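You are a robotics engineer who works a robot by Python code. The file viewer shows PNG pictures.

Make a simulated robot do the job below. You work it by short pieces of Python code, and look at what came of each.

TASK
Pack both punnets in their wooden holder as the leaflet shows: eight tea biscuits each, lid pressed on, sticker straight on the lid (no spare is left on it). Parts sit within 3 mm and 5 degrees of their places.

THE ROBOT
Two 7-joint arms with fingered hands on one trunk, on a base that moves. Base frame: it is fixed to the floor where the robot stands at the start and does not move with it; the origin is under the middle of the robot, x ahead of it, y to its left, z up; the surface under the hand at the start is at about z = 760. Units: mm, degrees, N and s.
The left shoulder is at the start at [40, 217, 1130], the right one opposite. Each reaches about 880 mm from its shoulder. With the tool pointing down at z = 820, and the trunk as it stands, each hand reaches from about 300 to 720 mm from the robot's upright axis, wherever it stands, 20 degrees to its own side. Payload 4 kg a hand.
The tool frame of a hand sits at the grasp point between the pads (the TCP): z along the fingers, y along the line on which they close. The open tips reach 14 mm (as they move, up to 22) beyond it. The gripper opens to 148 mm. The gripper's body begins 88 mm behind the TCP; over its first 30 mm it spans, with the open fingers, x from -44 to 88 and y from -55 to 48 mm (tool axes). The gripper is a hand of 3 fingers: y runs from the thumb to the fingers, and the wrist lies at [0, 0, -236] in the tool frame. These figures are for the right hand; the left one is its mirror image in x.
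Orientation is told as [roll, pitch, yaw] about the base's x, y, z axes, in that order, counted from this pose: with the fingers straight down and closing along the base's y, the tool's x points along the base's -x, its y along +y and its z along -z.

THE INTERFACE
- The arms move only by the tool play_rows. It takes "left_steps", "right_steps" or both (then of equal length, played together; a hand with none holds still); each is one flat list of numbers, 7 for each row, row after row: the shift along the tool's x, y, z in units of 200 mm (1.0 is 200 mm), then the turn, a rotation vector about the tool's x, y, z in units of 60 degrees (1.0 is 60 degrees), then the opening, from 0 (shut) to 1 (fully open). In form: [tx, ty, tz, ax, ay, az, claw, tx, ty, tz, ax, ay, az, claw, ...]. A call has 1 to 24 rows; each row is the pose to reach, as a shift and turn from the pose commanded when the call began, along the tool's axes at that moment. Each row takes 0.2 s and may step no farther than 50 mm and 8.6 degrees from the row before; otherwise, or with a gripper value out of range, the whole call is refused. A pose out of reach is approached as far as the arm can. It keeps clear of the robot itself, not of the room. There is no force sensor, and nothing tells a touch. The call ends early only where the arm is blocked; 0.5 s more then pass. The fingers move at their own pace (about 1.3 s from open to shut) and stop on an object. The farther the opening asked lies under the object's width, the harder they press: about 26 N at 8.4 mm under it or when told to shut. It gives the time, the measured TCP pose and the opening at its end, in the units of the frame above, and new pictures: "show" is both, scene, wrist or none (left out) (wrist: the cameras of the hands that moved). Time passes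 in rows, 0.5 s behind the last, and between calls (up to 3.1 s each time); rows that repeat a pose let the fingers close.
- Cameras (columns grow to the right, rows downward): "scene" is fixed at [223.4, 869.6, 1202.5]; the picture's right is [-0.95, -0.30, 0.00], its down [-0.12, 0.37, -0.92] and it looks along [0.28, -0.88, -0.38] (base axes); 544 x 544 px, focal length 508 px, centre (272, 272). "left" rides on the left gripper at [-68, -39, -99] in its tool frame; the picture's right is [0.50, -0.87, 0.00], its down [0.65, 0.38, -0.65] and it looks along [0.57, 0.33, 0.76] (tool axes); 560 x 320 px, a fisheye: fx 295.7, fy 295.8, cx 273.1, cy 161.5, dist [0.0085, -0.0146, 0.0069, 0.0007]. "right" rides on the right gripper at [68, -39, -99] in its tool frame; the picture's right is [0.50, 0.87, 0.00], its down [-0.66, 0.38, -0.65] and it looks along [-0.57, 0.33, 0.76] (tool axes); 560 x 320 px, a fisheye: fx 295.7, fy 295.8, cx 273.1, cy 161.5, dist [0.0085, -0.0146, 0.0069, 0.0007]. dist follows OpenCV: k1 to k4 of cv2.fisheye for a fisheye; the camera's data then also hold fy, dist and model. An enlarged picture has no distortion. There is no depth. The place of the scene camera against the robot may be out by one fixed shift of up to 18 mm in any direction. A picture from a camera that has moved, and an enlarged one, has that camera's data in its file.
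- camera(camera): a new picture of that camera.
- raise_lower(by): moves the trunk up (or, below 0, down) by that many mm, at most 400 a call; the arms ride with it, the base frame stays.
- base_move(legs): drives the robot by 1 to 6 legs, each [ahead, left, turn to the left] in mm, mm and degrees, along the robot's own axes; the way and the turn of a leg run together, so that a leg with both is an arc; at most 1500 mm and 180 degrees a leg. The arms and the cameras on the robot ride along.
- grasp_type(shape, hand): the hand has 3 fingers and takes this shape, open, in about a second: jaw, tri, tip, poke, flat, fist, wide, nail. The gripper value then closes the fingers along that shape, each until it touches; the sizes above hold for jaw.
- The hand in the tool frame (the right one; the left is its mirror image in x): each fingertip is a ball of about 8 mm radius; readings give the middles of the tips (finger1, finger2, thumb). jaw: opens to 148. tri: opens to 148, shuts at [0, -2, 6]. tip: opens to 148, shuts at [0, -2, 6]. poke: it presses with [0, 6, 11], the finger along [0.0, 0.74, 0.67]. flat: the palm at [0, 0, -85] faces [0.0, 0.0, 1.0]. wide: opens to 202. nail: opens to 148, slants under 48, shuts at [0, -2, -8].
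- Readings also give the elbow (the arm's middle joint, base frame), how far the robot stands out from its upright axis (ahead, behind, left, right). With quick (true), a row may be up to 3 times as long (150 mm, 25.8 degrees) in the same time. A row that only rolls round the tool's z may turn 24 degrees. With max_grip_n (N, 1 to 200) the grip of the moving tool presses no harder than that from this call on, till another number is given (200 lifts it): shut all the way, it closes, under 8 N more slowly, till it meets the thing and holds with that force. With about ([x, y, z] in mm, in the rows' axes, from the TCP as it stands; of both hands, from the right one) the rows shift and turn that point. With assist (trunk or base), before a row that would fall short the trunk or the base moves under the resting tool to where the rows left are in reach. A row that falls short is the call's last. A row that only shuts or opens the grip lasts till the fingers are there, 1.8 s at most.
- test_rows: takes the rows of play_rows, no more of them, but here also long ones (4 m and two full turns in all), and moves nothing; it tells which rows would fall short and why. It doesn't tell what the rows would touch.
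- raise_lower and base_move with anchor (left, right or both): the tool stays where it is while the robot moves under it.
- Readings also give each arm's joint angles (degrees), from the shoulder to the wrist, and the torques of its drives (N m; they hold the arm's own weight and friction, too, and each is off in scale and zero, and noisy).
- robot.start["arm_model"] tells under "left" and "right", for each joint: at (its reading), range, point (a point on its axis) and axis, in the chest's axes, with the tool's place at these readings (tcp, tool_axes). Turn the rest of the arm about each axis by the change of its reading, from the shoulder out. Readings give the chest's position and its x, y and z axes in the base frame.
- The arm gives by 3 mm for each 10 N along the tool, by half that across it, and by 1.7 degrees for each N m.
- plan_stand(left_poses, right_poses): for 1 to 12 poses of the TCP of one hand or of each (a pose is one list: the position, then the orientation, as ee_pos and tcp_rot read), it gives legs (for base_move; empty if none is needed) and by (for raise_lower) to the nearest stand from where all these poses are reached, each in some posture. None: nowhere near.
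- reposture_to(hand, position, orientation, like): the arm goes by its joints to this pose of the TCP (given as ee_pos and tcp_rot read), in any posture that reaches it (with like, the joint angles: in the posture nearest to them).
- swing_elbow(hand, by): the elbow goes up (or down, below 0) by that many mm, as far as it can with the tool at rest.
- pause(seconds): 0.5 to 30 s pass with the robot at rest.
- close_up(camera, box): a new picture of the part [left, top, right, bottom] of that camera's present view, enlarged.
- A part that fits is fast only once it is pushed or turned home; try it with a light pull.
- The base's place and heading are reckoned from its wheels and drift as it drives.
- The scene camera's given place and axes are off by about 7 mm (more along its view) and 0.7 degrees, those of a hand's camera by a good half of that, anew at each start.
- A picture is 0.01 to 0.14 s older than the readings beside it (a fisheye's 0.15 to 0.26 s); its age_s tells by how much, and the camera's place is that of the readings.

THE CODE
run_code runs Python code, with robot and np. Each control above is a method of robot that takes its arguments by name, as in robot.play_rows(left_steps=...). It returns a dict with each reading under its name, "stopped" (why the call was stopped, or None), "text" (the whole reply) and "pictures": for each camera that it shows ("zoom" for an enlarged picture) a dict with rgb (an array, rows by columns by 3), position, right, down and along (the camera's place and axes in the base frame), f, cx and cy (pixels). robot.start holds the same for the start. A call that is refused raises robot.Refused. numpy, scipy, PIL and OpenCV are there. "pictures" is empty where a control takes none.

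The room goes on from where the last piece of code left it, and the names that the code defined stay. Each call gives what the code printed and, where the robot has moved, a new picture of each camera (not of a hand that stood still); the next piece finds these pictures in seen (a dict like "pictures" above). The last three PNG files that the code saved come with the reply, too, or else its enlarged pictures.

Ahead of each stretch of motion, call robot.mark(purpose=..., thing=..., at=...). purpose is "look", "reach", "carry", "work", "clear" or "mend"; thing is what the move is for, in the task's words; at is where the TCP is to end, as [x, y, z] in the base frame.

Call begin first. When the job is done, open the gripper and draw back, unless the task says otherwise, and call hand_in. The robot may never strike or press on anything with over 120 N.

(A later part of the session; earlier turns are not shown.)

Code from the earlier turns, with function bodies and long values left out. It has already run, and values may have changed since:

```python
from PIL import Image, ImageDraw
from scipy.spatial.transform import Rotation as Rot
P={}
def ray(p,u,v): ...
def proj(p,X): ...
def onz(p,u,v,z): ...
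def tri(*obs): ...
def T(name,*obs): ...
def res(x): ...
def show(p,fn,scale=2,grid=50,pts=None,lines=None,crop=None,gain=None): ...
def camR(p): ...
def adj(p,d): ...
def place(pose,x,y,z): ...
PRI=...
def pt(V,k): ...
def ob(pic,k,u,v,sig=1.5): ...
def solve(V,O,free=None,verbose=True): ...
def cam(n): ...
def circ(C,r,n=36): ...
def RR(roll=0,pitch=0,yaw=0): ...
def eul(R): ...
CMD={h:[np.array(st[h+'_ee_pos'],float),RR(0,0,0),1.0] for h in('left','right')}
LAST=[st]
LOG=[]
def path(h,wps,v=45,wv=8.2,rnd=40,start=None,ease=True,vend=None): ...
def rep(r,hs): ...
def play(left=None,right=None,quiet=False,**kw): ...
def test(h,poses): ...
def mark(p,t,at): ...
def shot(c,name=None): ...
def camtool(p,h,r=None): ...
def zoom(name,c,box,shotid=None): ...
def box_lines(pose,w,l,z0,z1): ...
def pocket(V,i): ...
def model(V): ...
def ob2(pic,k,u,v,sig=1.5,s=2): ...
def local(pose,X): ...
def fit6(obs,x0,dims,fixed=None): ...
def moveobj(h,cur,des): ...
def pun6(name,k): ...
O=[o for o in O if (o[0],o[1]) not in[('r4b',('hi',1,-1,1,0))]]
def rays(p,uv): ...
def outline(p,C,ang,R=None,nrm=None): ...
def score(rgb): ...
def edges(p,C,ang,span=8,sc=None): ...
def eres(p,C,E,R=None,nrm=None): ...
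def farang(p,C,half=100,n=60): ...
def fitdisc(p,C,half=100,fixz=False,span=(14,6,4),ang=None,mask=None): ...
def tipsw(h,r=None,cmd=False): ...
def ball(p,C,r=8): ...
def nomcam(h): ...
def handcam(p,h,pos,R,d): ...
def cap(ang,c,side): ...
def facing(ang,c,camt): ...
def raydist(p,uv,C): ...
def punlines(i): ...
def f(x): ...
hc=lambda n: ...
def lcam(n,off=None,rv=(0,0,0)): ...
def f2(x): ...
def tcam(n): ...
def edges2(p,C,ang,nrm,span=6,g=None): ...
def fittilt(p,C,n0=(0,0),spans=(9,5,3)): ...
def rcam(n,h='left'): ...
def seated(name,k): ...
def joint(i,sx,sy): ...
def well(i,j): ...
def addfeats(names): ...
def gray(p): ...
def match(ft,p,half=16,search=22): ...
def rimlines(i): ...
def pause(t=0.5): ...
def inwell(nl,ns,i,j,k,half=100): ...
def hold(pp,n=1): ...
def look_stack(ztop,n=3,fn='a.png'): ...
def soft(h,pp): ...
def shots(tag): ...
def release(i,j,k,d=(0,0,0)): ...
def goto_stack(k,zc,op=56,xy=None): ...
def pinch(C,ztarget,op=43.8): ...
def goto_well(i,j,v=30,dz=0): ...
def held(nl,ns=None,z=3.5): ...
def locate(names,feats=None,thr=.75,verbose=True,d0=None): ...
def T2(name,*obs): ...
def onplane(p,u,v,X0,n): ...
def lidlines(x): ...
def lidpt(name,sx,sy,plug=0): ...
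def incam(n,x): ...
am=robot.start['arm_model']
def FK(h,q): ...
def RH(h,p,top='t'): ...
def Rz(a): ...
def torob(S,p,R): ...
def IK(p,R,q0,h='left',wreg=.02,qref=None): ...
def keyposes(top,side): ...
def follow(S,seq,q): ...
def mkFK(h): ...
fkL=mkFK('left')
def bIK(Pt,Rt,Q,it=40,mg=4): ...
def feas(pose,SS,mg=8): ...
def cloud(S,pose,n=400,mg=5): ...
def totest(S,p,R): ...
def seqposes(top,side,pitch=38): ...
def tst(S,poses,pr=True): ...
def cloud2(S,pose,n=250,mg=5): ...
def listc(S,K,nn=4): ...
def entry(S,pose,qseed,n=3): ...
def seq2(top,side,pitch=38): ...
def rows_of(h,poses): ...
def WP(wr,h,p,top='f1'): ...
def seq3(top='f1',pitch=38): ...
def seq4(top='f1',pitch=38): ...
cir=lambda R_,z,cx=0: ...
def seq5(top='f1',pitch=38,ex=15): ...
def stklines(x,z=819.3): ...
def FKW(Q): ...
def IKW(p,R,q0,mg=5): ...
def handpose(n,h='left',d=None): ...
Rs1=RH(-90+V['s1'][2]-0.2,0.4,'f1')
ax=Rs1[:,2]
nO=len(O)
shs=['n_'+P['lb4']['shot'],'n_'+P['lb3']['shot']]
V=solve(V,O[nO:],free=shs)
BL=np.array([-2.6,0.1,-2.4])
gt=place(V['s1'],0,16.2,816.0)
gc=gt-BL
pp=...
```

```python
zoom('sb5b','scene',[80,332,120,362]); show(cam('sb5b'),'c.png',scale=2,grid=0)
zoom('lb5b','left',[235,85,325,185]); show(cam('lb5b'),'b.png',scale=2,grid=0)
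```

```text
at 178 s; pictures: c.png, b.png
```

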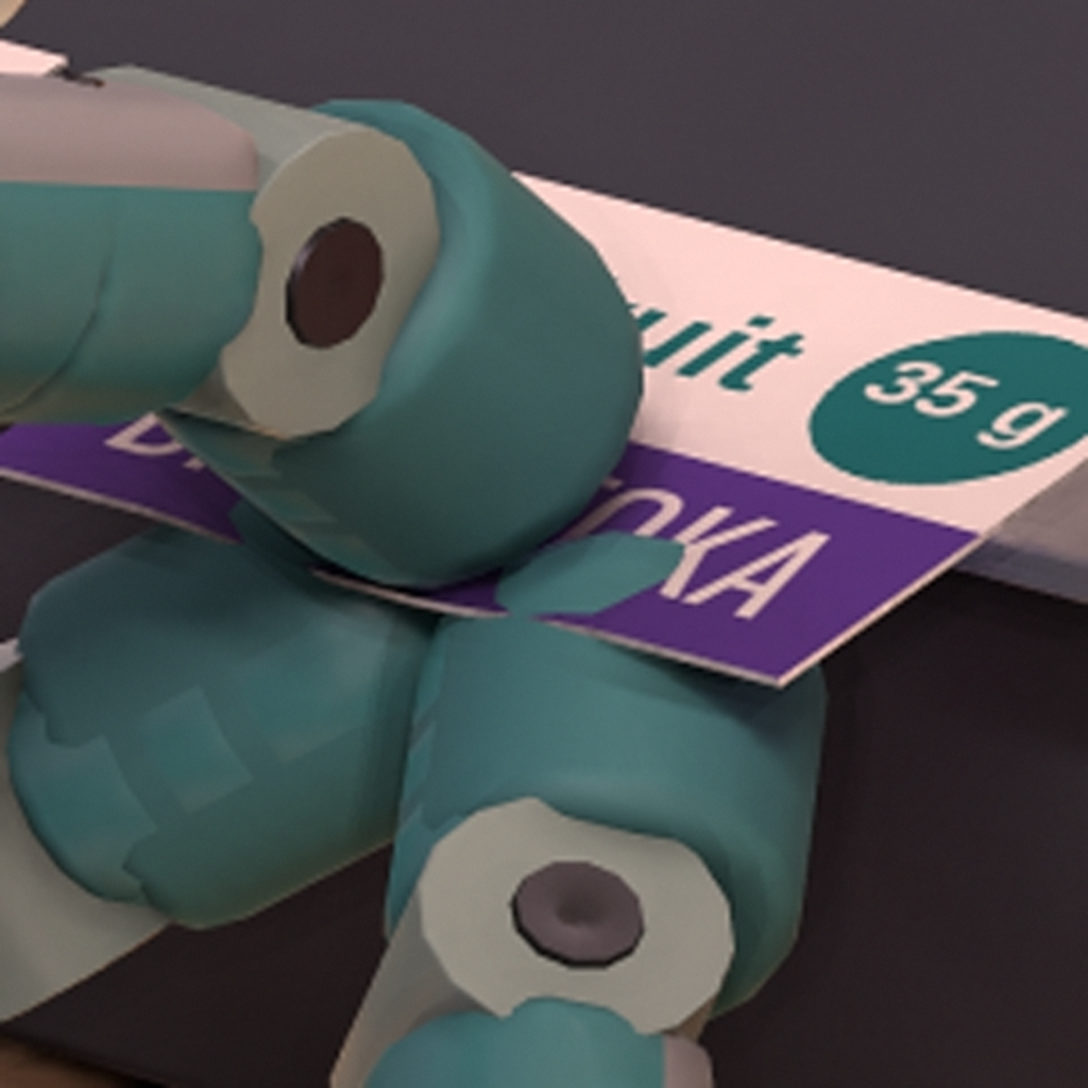

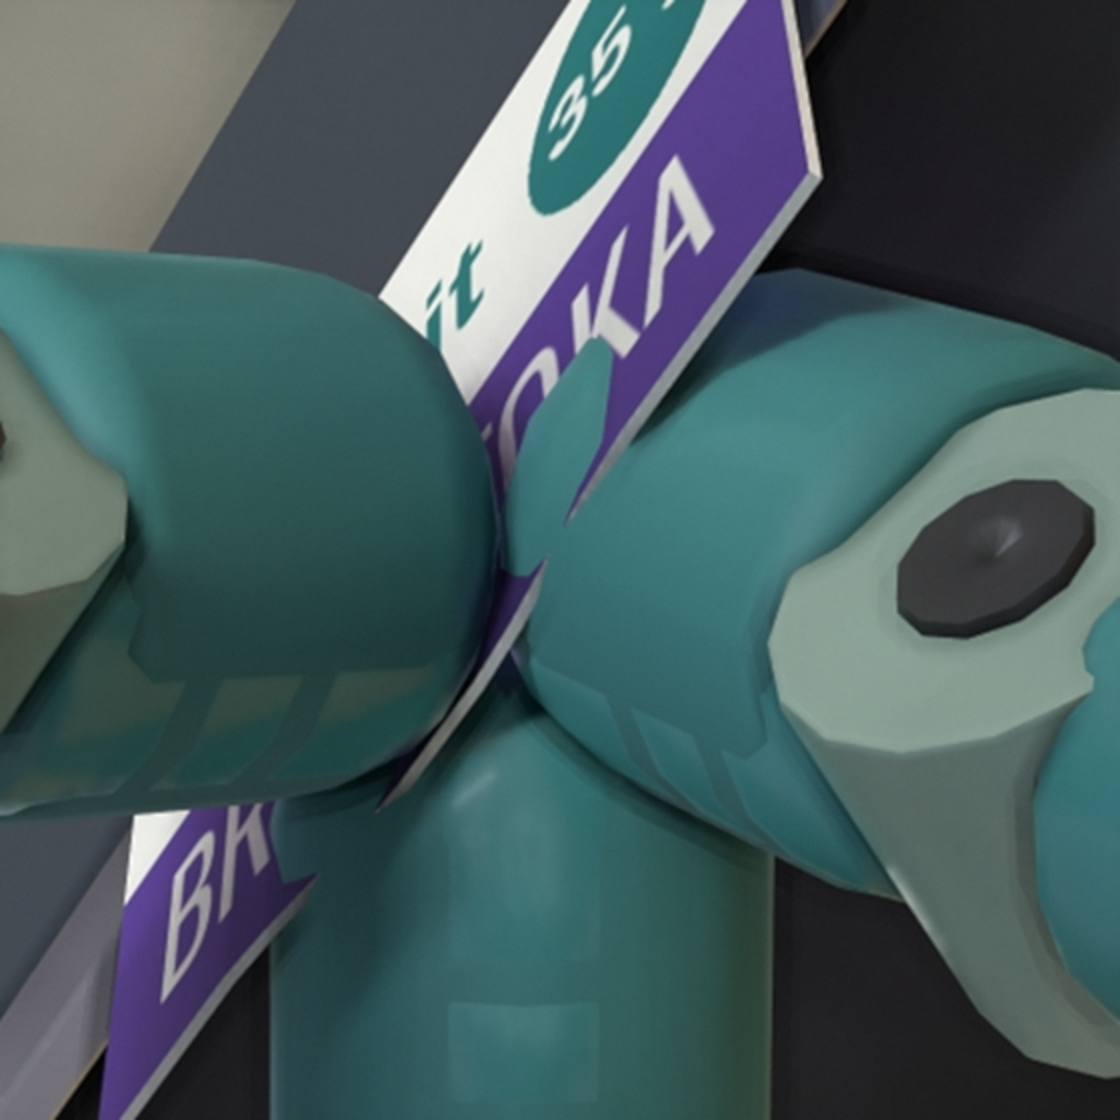

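```python
HG=place(V['s1'],0,6,819.0)-BL; xs=Rz(V['s1'][2])@[1,0,0]
def peel(th,pull=0,lift=0,w=1.5):
    M=Rot.from_rotvec(np.radians(th)*xs).as_matrix(); R=M@Rs1
    return (HG+M@(gc-HG)-R[:,2]*pull+[0,0,lift],R,w/148)
print(peel(20)[1][:,2],peel(20)[0])
pp=[peel(3),peel(9,0,.3),peel(15,0,.6),peel(19,0,1),peel(20,0,1),peel(20,0,1)]
mark('work','peel sticker 1 off the dispenser',pp[-1][0])
play(left=pp); print(LAST[0]['left_joint torques'])
zoom('lb6','left',[150,60,400,260]); show(cam('lb6'),'a.png',scale=2,grid=0)
zoom('sb6','scene',[70,315,135,380]); show(cam('sb6'),'b.png',scale=2,grid=0,lines=stklines(V['s1']))
```

```text
[-0.09 -0.93 -0.35] [646.65 335.99 822.07]
left t 179.9 pos [646.0, 336.9, 821.9] err [-0.65  0.91 -1.17] rot [53.5, -54.4, -154.3] w 9.6 tips [[-8.5, 4.6, 3.9], [5.1, 2.5, 3.1], [0.1, -9.1, 4.6]] q [50.0, 90.0, -100.3, 77.6, -4.9, 73.0, 84.3] elb [479.5, 610.8, 1105.5]
[6.86, 9.28, 3.7, -0.02, 0.74, 0.57, 0.02]
at 180 s; pictures: scene, left, a.png, b.png
```

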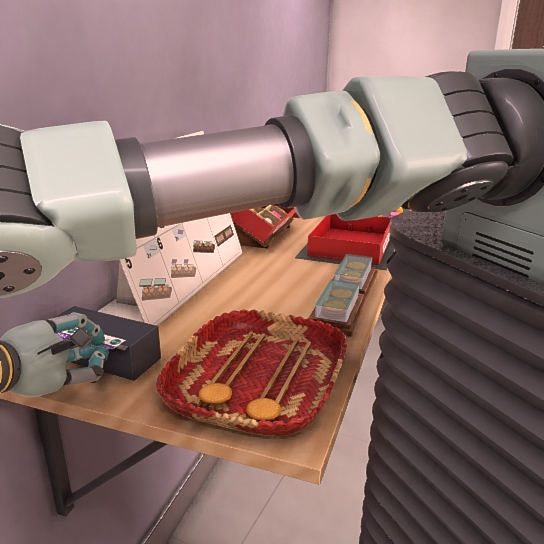

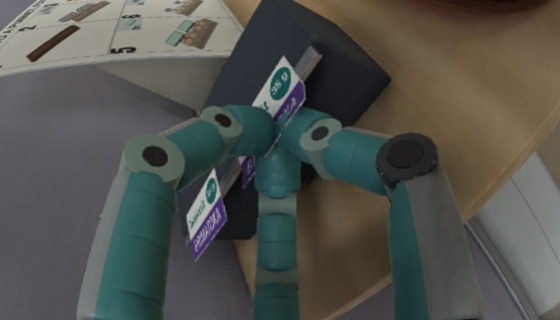

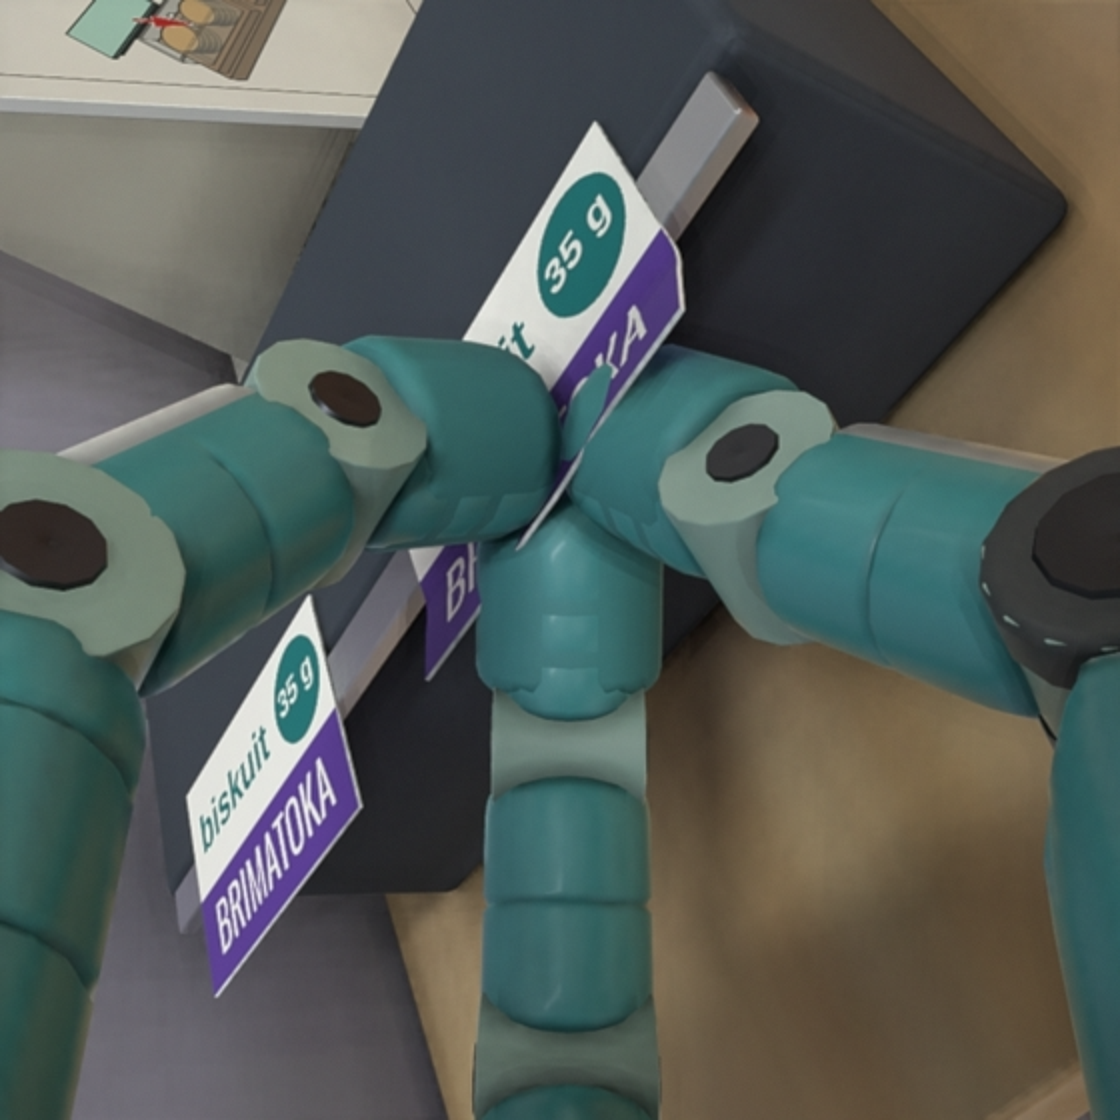

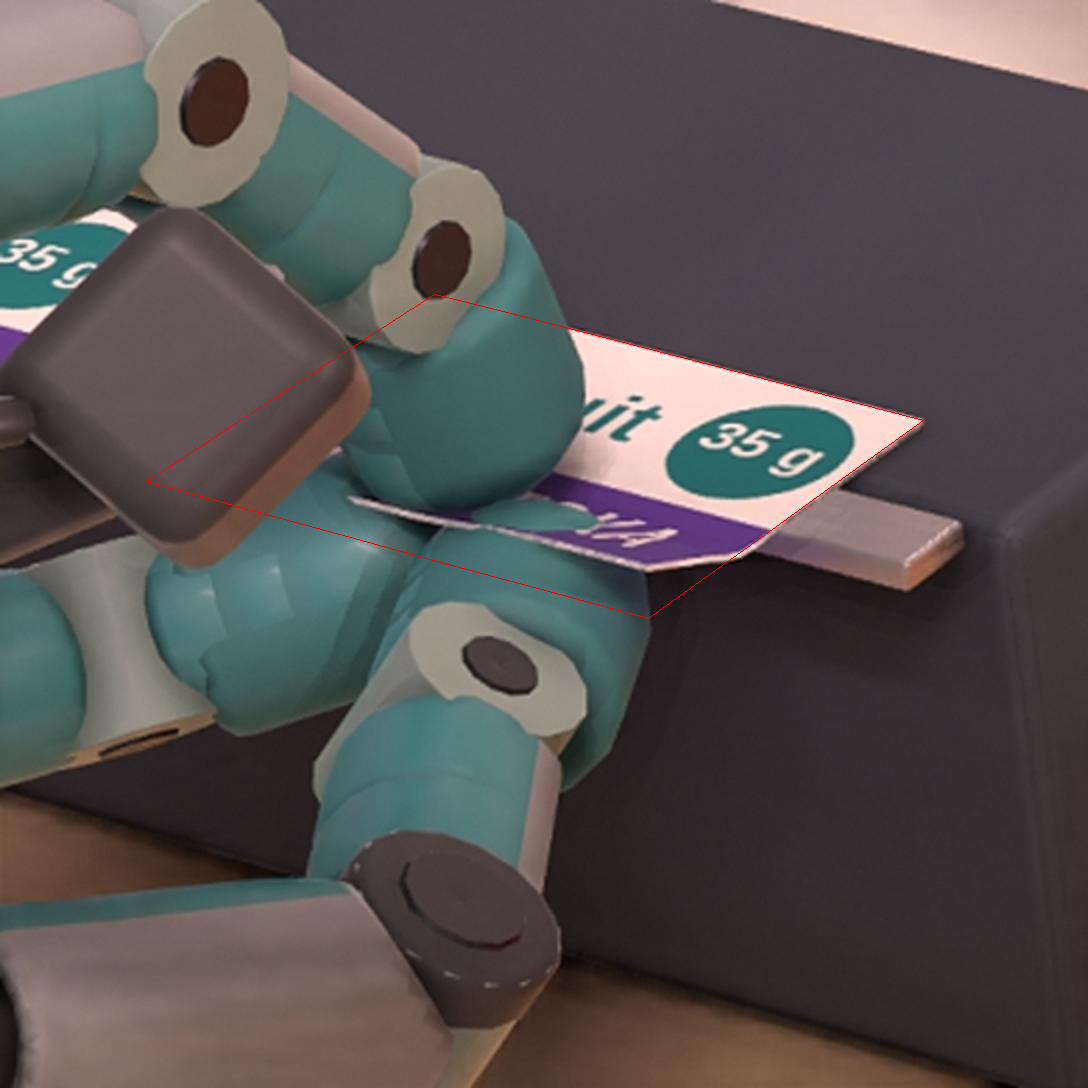

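```python
pp=[peel(25,0,1),peel(31,.5,1.3),peel(35,1.5,2),peel(36,3,3),peel(36,4,4),peel(36,4,4)]
t_=test('left',pp+[peel(36,30,30),(np.array([520,220,900.]),RH(-135,40,'f1'),.01),(np.array([368,8,835.]),RH(-181,44,'f1'),.01)])
play(left=pp); print(LAST[0]['left_joint torques'])
zoom('lb7','left',[150,40,400,260]); show(cam('lb7'),'a.png',scale=2,grid=0)
zoom('sb7','scene',[70,315,135,380]); show(cam('sb7'),'b.png',scale=2,grid=0,lines=stklines(V['s1']))
```

```text
every row is in reach
left fingertips at the last pose, as now bent (base frame): [[357.0, 8.0, 838.0], [367.0, 2.0, 830.0], [367.0, 15.0, 829.0]]
left t 181.2 pos [645.2, 334.6, 828.1] err [-1.7  -4.   -3.24] rot [34.0, -44.2, -139.5] w 7.0 tips [[-8.5, 4.6, 3.9], [7.3, 2.0, 3.7], [0.3, -8.8, 5.3]] q [52.6, 96.1, -90.6, 89.1, -26.9, 54.8, 114.8] elb [462.9, 629.0, 1131.3]
[6.2, 12.42, 5.21, -0.53, 1.0, 0.91, 0.04]
at 181 s; pictures: scene, left, a.png, b.png
```

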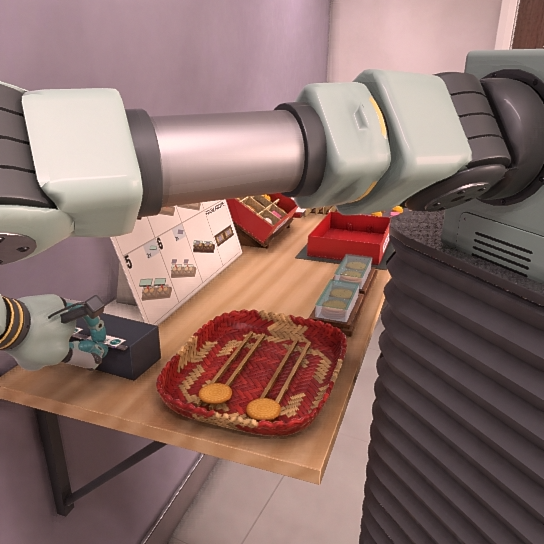

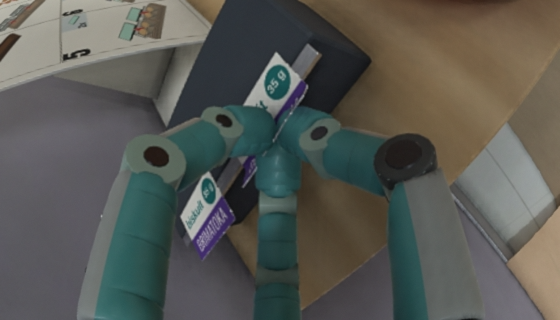

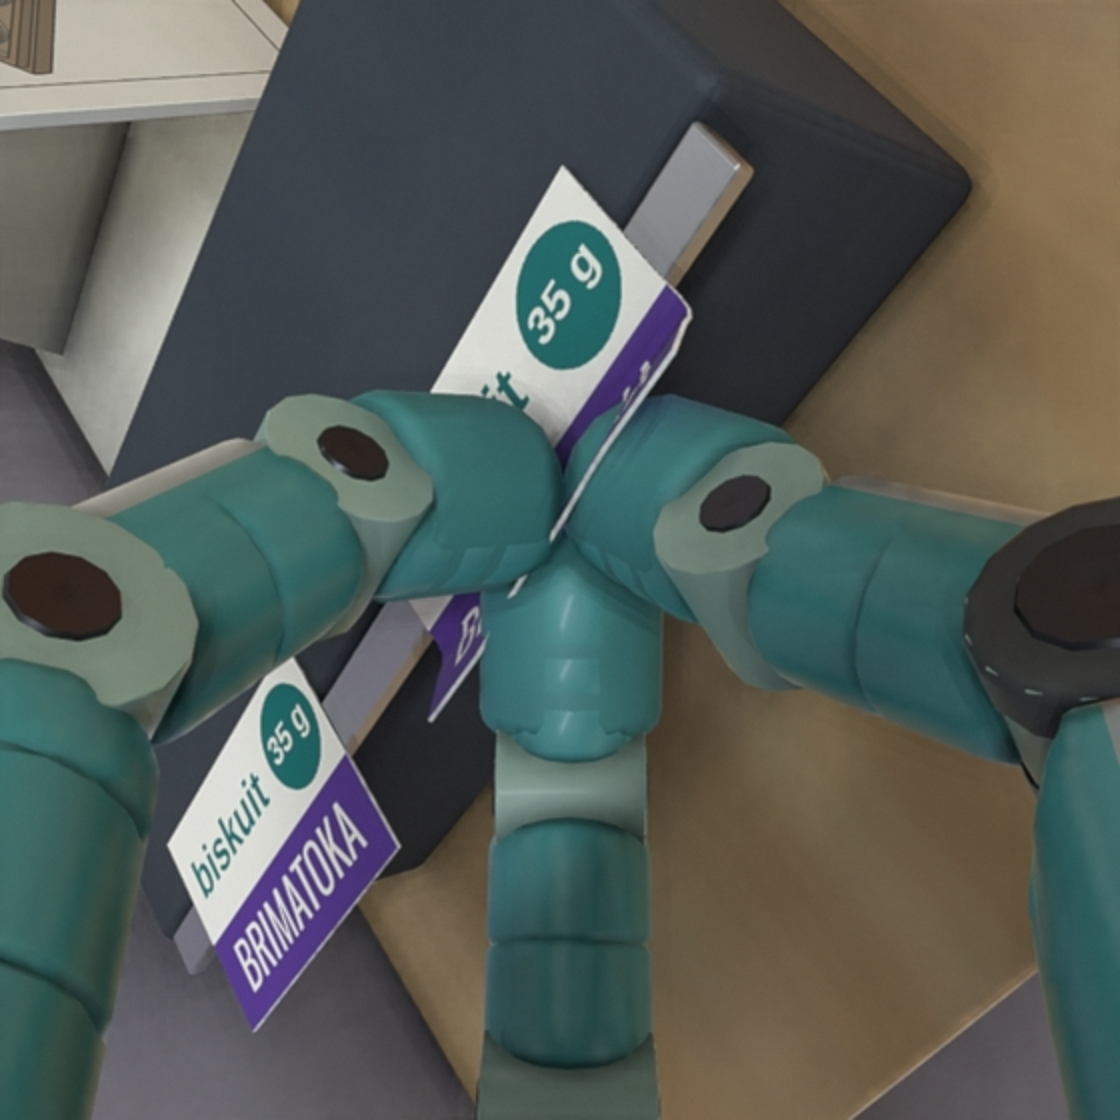

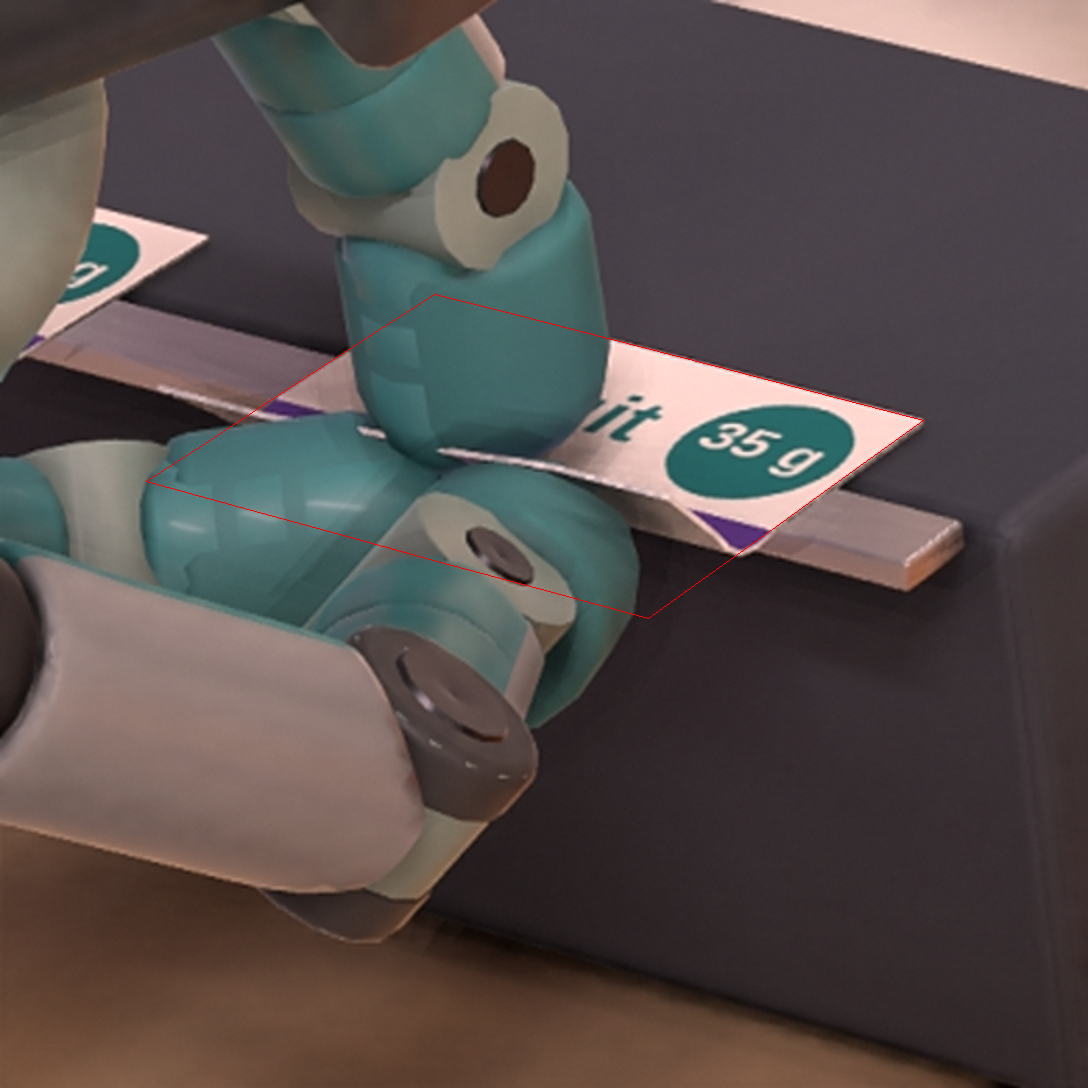

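```python
def gravreg(q):
    m=am['left']; A0=np.array(m['at']); PT=np.array(m['point']); AX=np.array(m['axis']); R=np.eye(3); t=np.zeros(3); ps=[];ax=[];Rs=[]
    for i in range(7):
        ps.append(R@PT[i]+t); ax.append(R@AX[i]); Ri=Rot.from_rotvec(np.radians(q[i]-A0[i])*AX[i]/np.linalg.norm(AX[i])).as_matrix(); t=R@(PT[i]-Ri@PT[i])+t; R=R@Ri; Rs.append(R)
    Y=np.zeros((7,28)); gz=np.array([0,0,9.81])
    for k in range(7):
        for j in range(k+1):
            Y[j,4*k]=ax[j]@np.cross((ps[k]-ps[j])/1000,gz)
            for a in range(3): Y[j,4*k+1+a]=ax[j]@np.cross(Rs[k][:,a]*.1,gz)
    return Y
D=[(l[0]['t'],np.array(l[0]['left_joint angles']),np.array(l[0]['left_joint torques'])) for l in LOG if 'left_joint torques' in l[0]]
D2=[];last=None
for d in D:
    if last is None or np.abs(d[1]-last).max()>1 or d[0]>170: D2.append(d); last=d[1]
fr=[d for d in D2 if not(abs(d[0]-176.2)<.1 or d[0]>181)]
Y=np.concatenate([np.c_[gravreg(d[1]),np.eye(7)] for d in fr]); tau=np.concatenate([d[2] for d in fr]); Wt=np.tile(1/np.array([.6,.6,.4,.3,.1,.1,.05]),len(fr))
th=np.linalg.solve((Y*Wt[:,None]).T@(Y*Wt[:,None])+.05*np.eye(35),(Y*Wt[:,None]).T@(tau*Wt)); print(len(fr),'rms',np.sqrt(((Y@th-tau).reshape(-1,7)**2).mean(0)))
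def force(r):
    q=np.array(r['left_joint angles']); dT=np.array(r['left_joint torques'])-np.c_[gravreg(q),np.eye(7)]@th
    p,R,ps,ax_=fkL(q[None]); J=np.cross(ax_[0],(p[0]-ps[0])/1000); w=1/np.array([.8,.8,.5,.4,.15,.15,.05])
    F=np.linalg.lstsq(J*w[:,None],dT*w,rcond=None)[0]; return np.array(r['chest axes']).T@F,dT
for l in LOG[-6:]: F,dT=force(l[0]); print(l[0]['t'],'F exerted',np.round(F,1),np.round(dT,2))
zoom('lb7a','left',[245,40,335,150]); show(cam('lb7a'),'a.png',scale=2,grid=0)
zoom('sb7b','scene',[80,328,120,358]); show(cam('sb7b'),'c.png',scale=2,grid=0)
```

```text
28 rms [0.6  0.43 0.24 0.19 0.08 0.09 0.03]
171.0 F exerted [-0.3  1.2  0.1] [-0.16  0.61 -0.25 -0.09 -0.08 -0.01  0.  ]
174.6 F exerted [-0.7  1.1  0.4] [-0.23  0.28 -0.13 -0.14 -0.12  0.1  -0.02]
176.2 F exerted [-0.6  7.   1.7] [-2.45  2.5  -0.66 -1.42 -0.02  0.42 -0.03]
178.4 F exerted [ 0.5 -1.8 -0. ] [ 0.34 -1.13  0.28  0.11  0.12  0.03  0.01]
179.9 F exerted [ 0.3 -1.1 -0.9] [-0.88 -0.53  0.35  0.19 -0.01 -0.14  0.02]
181.2 F exerted [-1.1  4.9  5.9] [-1.13  3.28  1.19 -0.55  0.29  0.48  0.05]
at 181 s; pictures: a.png, c.png
```

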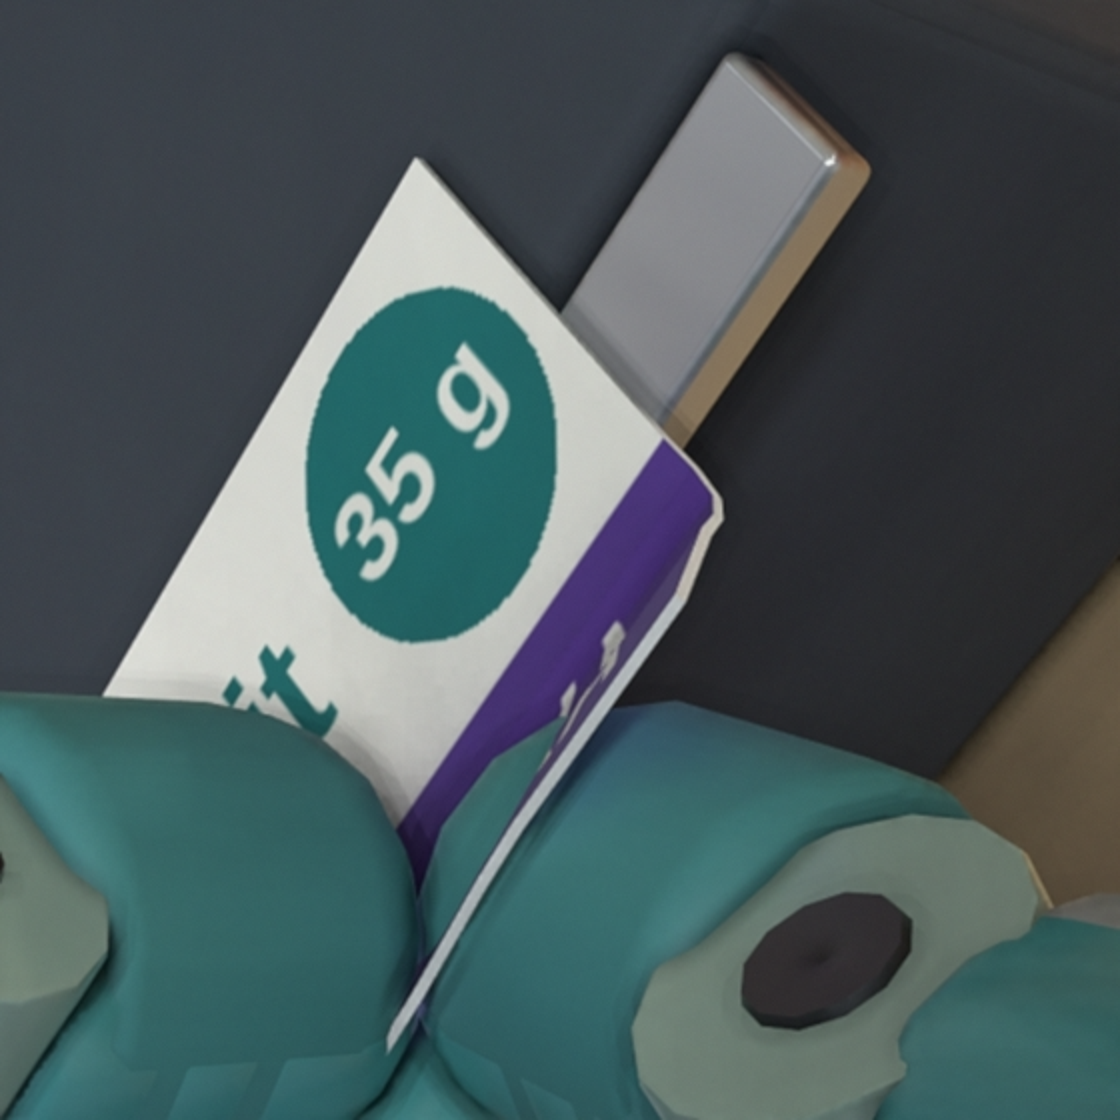

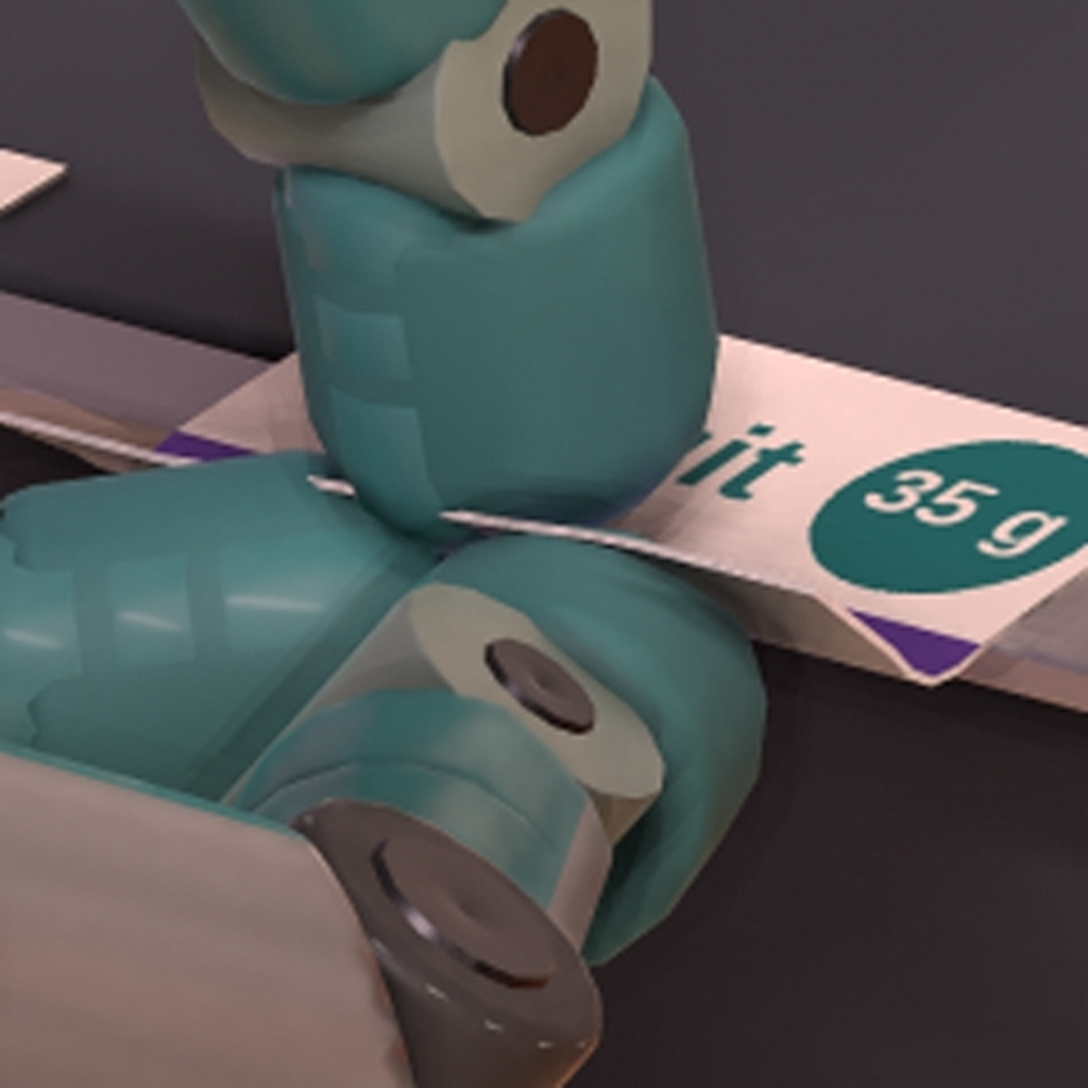

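```python
nO=len(O)
for n,k,u,v,sg in [('lb7a',('stk','s1',-1,-1),416,156,1.5),('lb7',('stk','s2',-1,1),399,845,1),('lb7',('stk','s2',1,1),253,1030,1),('lb7',('stk','s2',1,-1),166,842,1),('lb7',('fn',lambda V:np.array([598.16,315.18,759.6])),975,186,2.5),
   ('lb6',('stk','s1',-1,-1),595,121,1),('lb6',('stk','s2',-1,-1),309,594,1),('lb6',('stk','s2',-1,1),361,805,1),('lb6',('stk','s2',1,1),216,996,1),('lb6',('stk','s2',1,-1),186,792,1)]:
    ob2(n,k,u,v,sig=sg)
shs=['n_'+P['lb7']['shot'],'n_'+P['lb6']['shot']]
for s_ in shs: PRI[s_]=(V['n_'+P['lb2']['shot']].copy(),np.array([3,3,3,.25,.25,.25]))
V=solve(V,O[nO:],free=shs)
for n,l in(('lb6',LOG[-2]),('lb7',LOG[-1])):
    hp_,hR_=handpose(n); print(n,'hand',local(V['s1'],hp_),'bias',hp_-l[1]['left'][0],'pitch',np.degrees(np.arcsin(-hR_[2,2])),[np.round(local(V['s1'],hp_+hR_@t),1) for t in np.array(l[0]['left_fingertips'])])
for nm_,obs in [('corner',[('lb7a',676,592),('sb7b',815,596)]),('bend',[('lb7a',717,510),('sb7b',930,684)]),('purple',[('lb7a',664,439),('sb7b',980,645)]),('corner+',[('lb7',429,718),('sb7',158,387)])]:
    X,e=tri(*[(cam(n),u/2,v/2) for n,u,v in obs]); print(nm_,local(V['s1'],X),e)
```

```text
cost 2.6144377213858094 10
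n_tl181.2 [ 1.18 -2.23  0.41 -0.12  0.18 -0.05] +- [0.52 0.63 0.41 0.21 0.19 0.13]
n_tl179.9 [-0.09  0.1  -1.75 -0.24  0.19 -0.02] +- [0.56 0.67 0.49 0.22 0.2  0.15]
lb6 hand [  0.06  17.03 820.64] bias [-2.5   0.51 -2.43] pitch 20.044439967250074 [array([ -0.2,  10.1, 828.4]), array([  4.8,  15.2, 816.6]), array([ -7.8,  14.3, 814.7])]
lb7 hand [  0.36  15.88 825.34] bias [-2.56 -3.27 -6.  ] pitch 36.212109522665735 [array([  0.1,   7. , 830.8]), array([  5.7,  16. , 818.9]), array([ -7.1,  14.4, 818.5])]
corner [-26.74  13.26 828.18] [0.2, 0.2]
bend [-26.48   6.04 818.73] [0.1, 0.1]
purple [-26.89   2.24 819.2 ] [0.1, 0.1]
corner+ [ 26.99  14.91 827.02] [0.1, 0.1]
at 181 s; pictures: none, as the robot has not moved
```

```python
c0p,c0R=CMD['left'][0].copy(),CMD['left'][1].copy(); ys=Rz(V['s1'][2])@[0,1,0]
def peel2(dth,pull):
    M=Rot.from_rotvec(np.radians(dth)*xs).as_matrix(); a=np.radians(47+dth)
    return (HG+M@(c0p-HG)+pull*(np.cos(a)*ys+[0,0,np.sin(a)]),M@c0R,1.5/148)
pp=[peel2(4,0),peel2(9,.5),peel2(12,2),peel2(12,3.5),peel2(12,3.5)]
t_=test('left',pp+[peel2(12,40),(np.array([520,220,900.]),RH(-135,44,'f1'),.01),(np.array([368,8,835.]),RH(-181,44,'f1'),.01)])
play(left=pp,max_grip_n=10); print(force(LAST[0])[0])
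zoom('lb8','left',[150,40,400,260]); show(cam('lb8'),'a.png',scale=2,grid=0)
zoom('sb8','scene',[70,305,135,370]); show(cam('sb8'),'b.png',scale=2,grid=0,lines=stklines(V['s1']))
```

```text
every row is in reach
left fingertips at the last pose, as now bent (base frame): [[357.0, 8.0, 838.0], [367.0, 2.0, 828.0], [366.0, 15.0, 828.0]]
left t 182.3 pos [645.2, 335.7, 832.0] err [-1.65 -2.35 -4.88] rot [23.7, -35.3, -133.0] w 4.1 tips [[-6.4, 3.7, 5.0], [6.0, 2.0, 4.4], [0.2, -8.0, 5.2]] q [49.6, 97.7, -79.6, 95.8, -51.2, 51.3, 141.1] elb [462.0, 632.6, 1145.6]
[-2.    3.92  8.36]
at 182 s; pictures: scene, left, a.png, b.png
```

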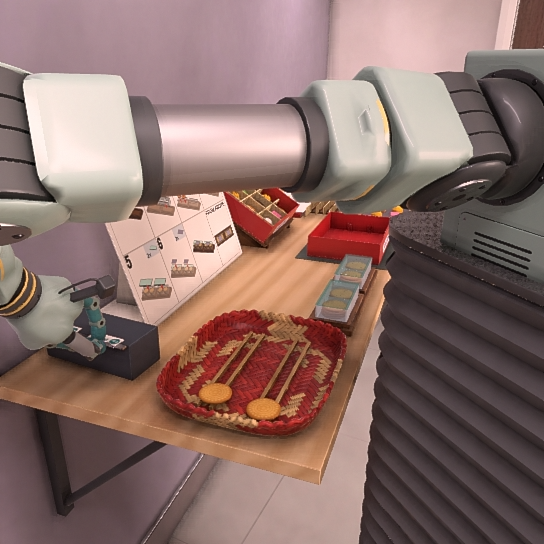

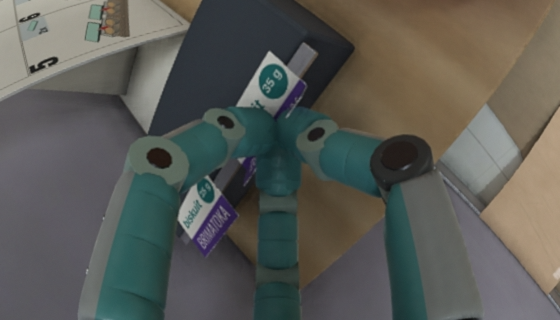

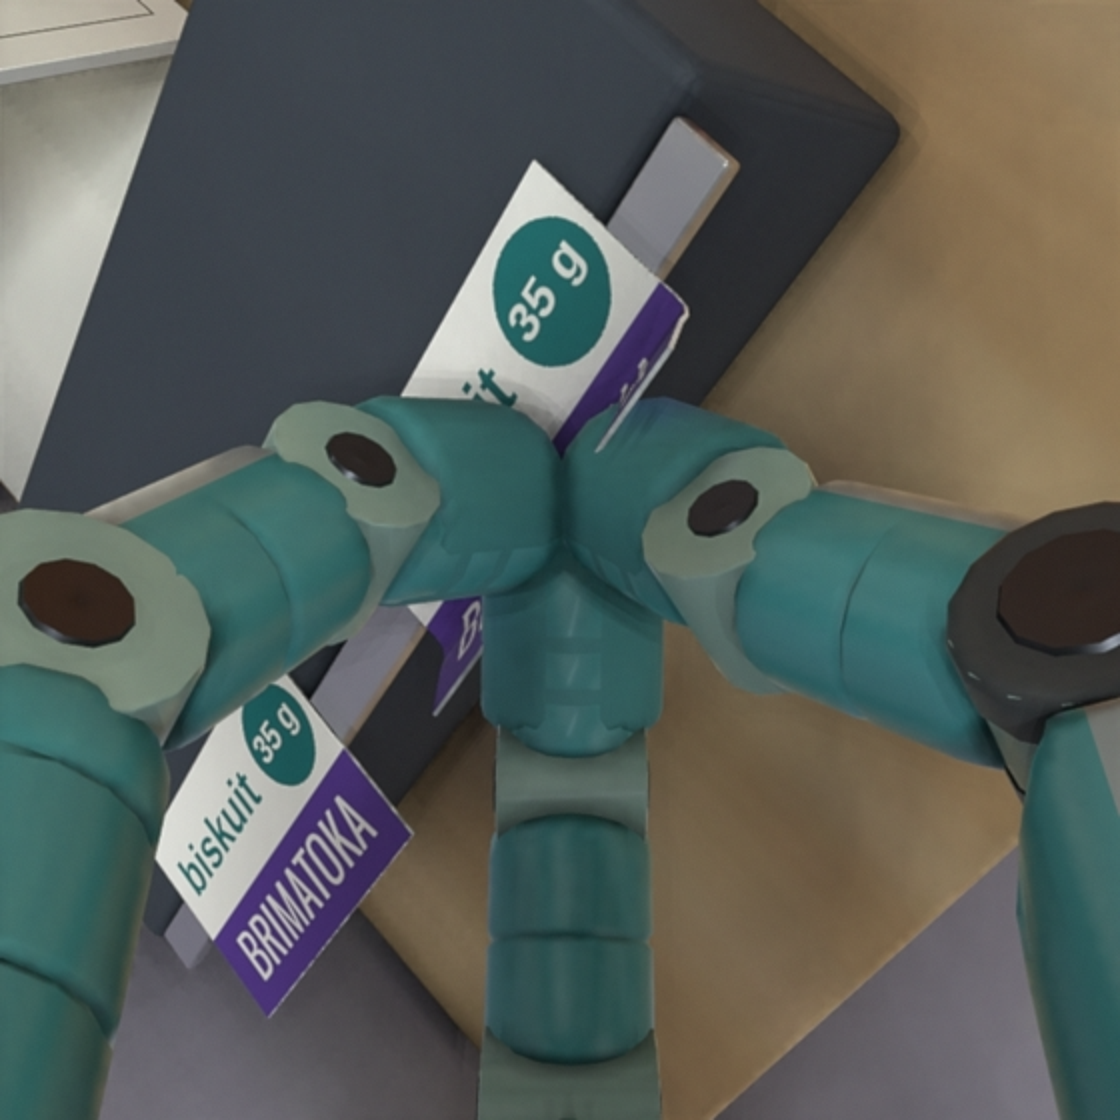

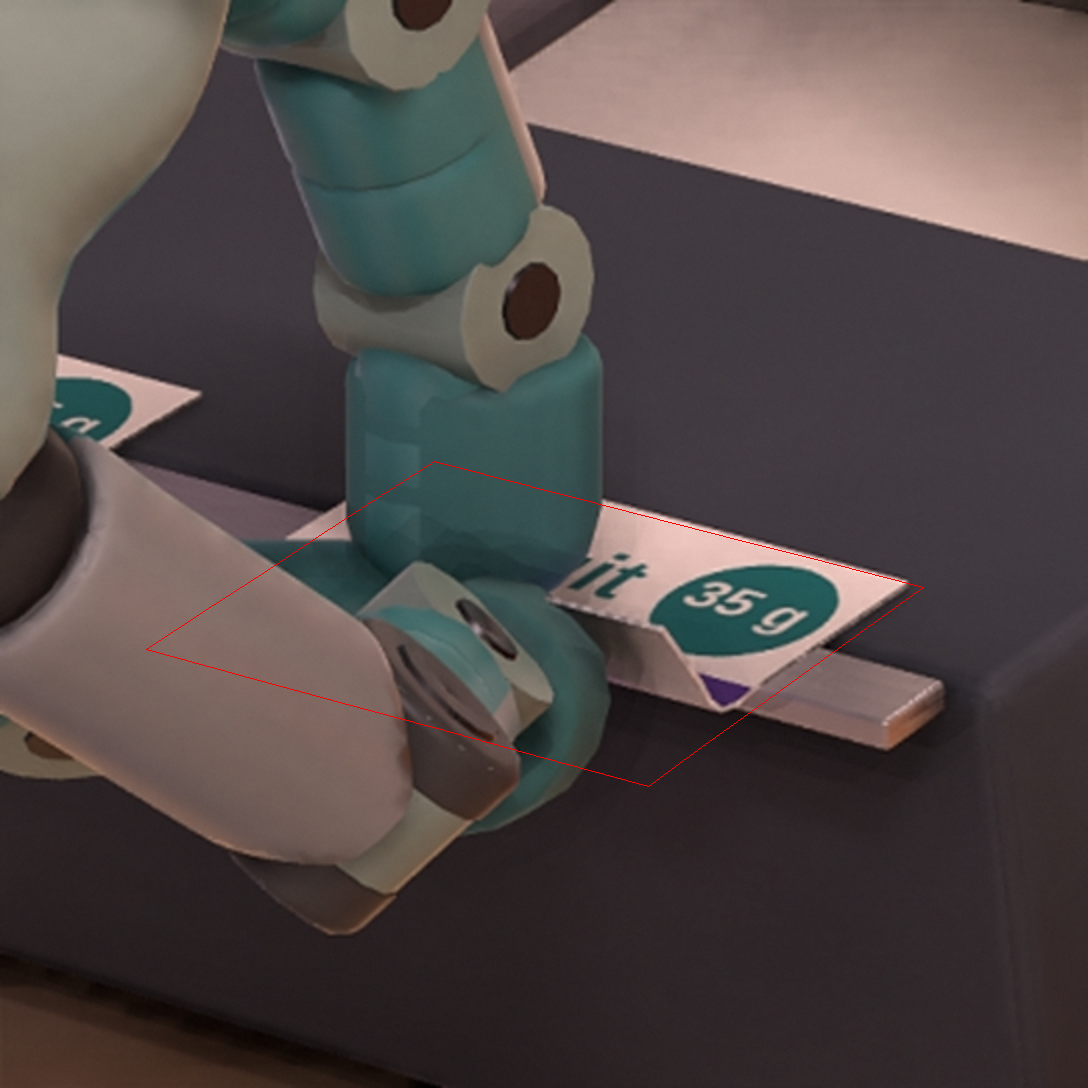

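```python
zoom('sk8','scene',[30,295,165,385])
a_=P['sk1']['rgb'].astype(float).mean(2); b_=P['sk8']['rgb'].astype(float).mean(2)
im=np.stack([a_,b_,b_],2)*1.6; Image.fromarray(np.clip(im,0,255).astype(np.uint8)).resize((1088,1088),Image.BICUBIC).save('a.png')
show(cam('sk8'),'b.png',scale=2,grid=0)
zoom('lb8a','left',[245,40,335,150]); show(cam('lb8a'),'c.png',scale=2,grid=0)
```

```text
at 182 s; pictures: a.png, b.png, c.png
```

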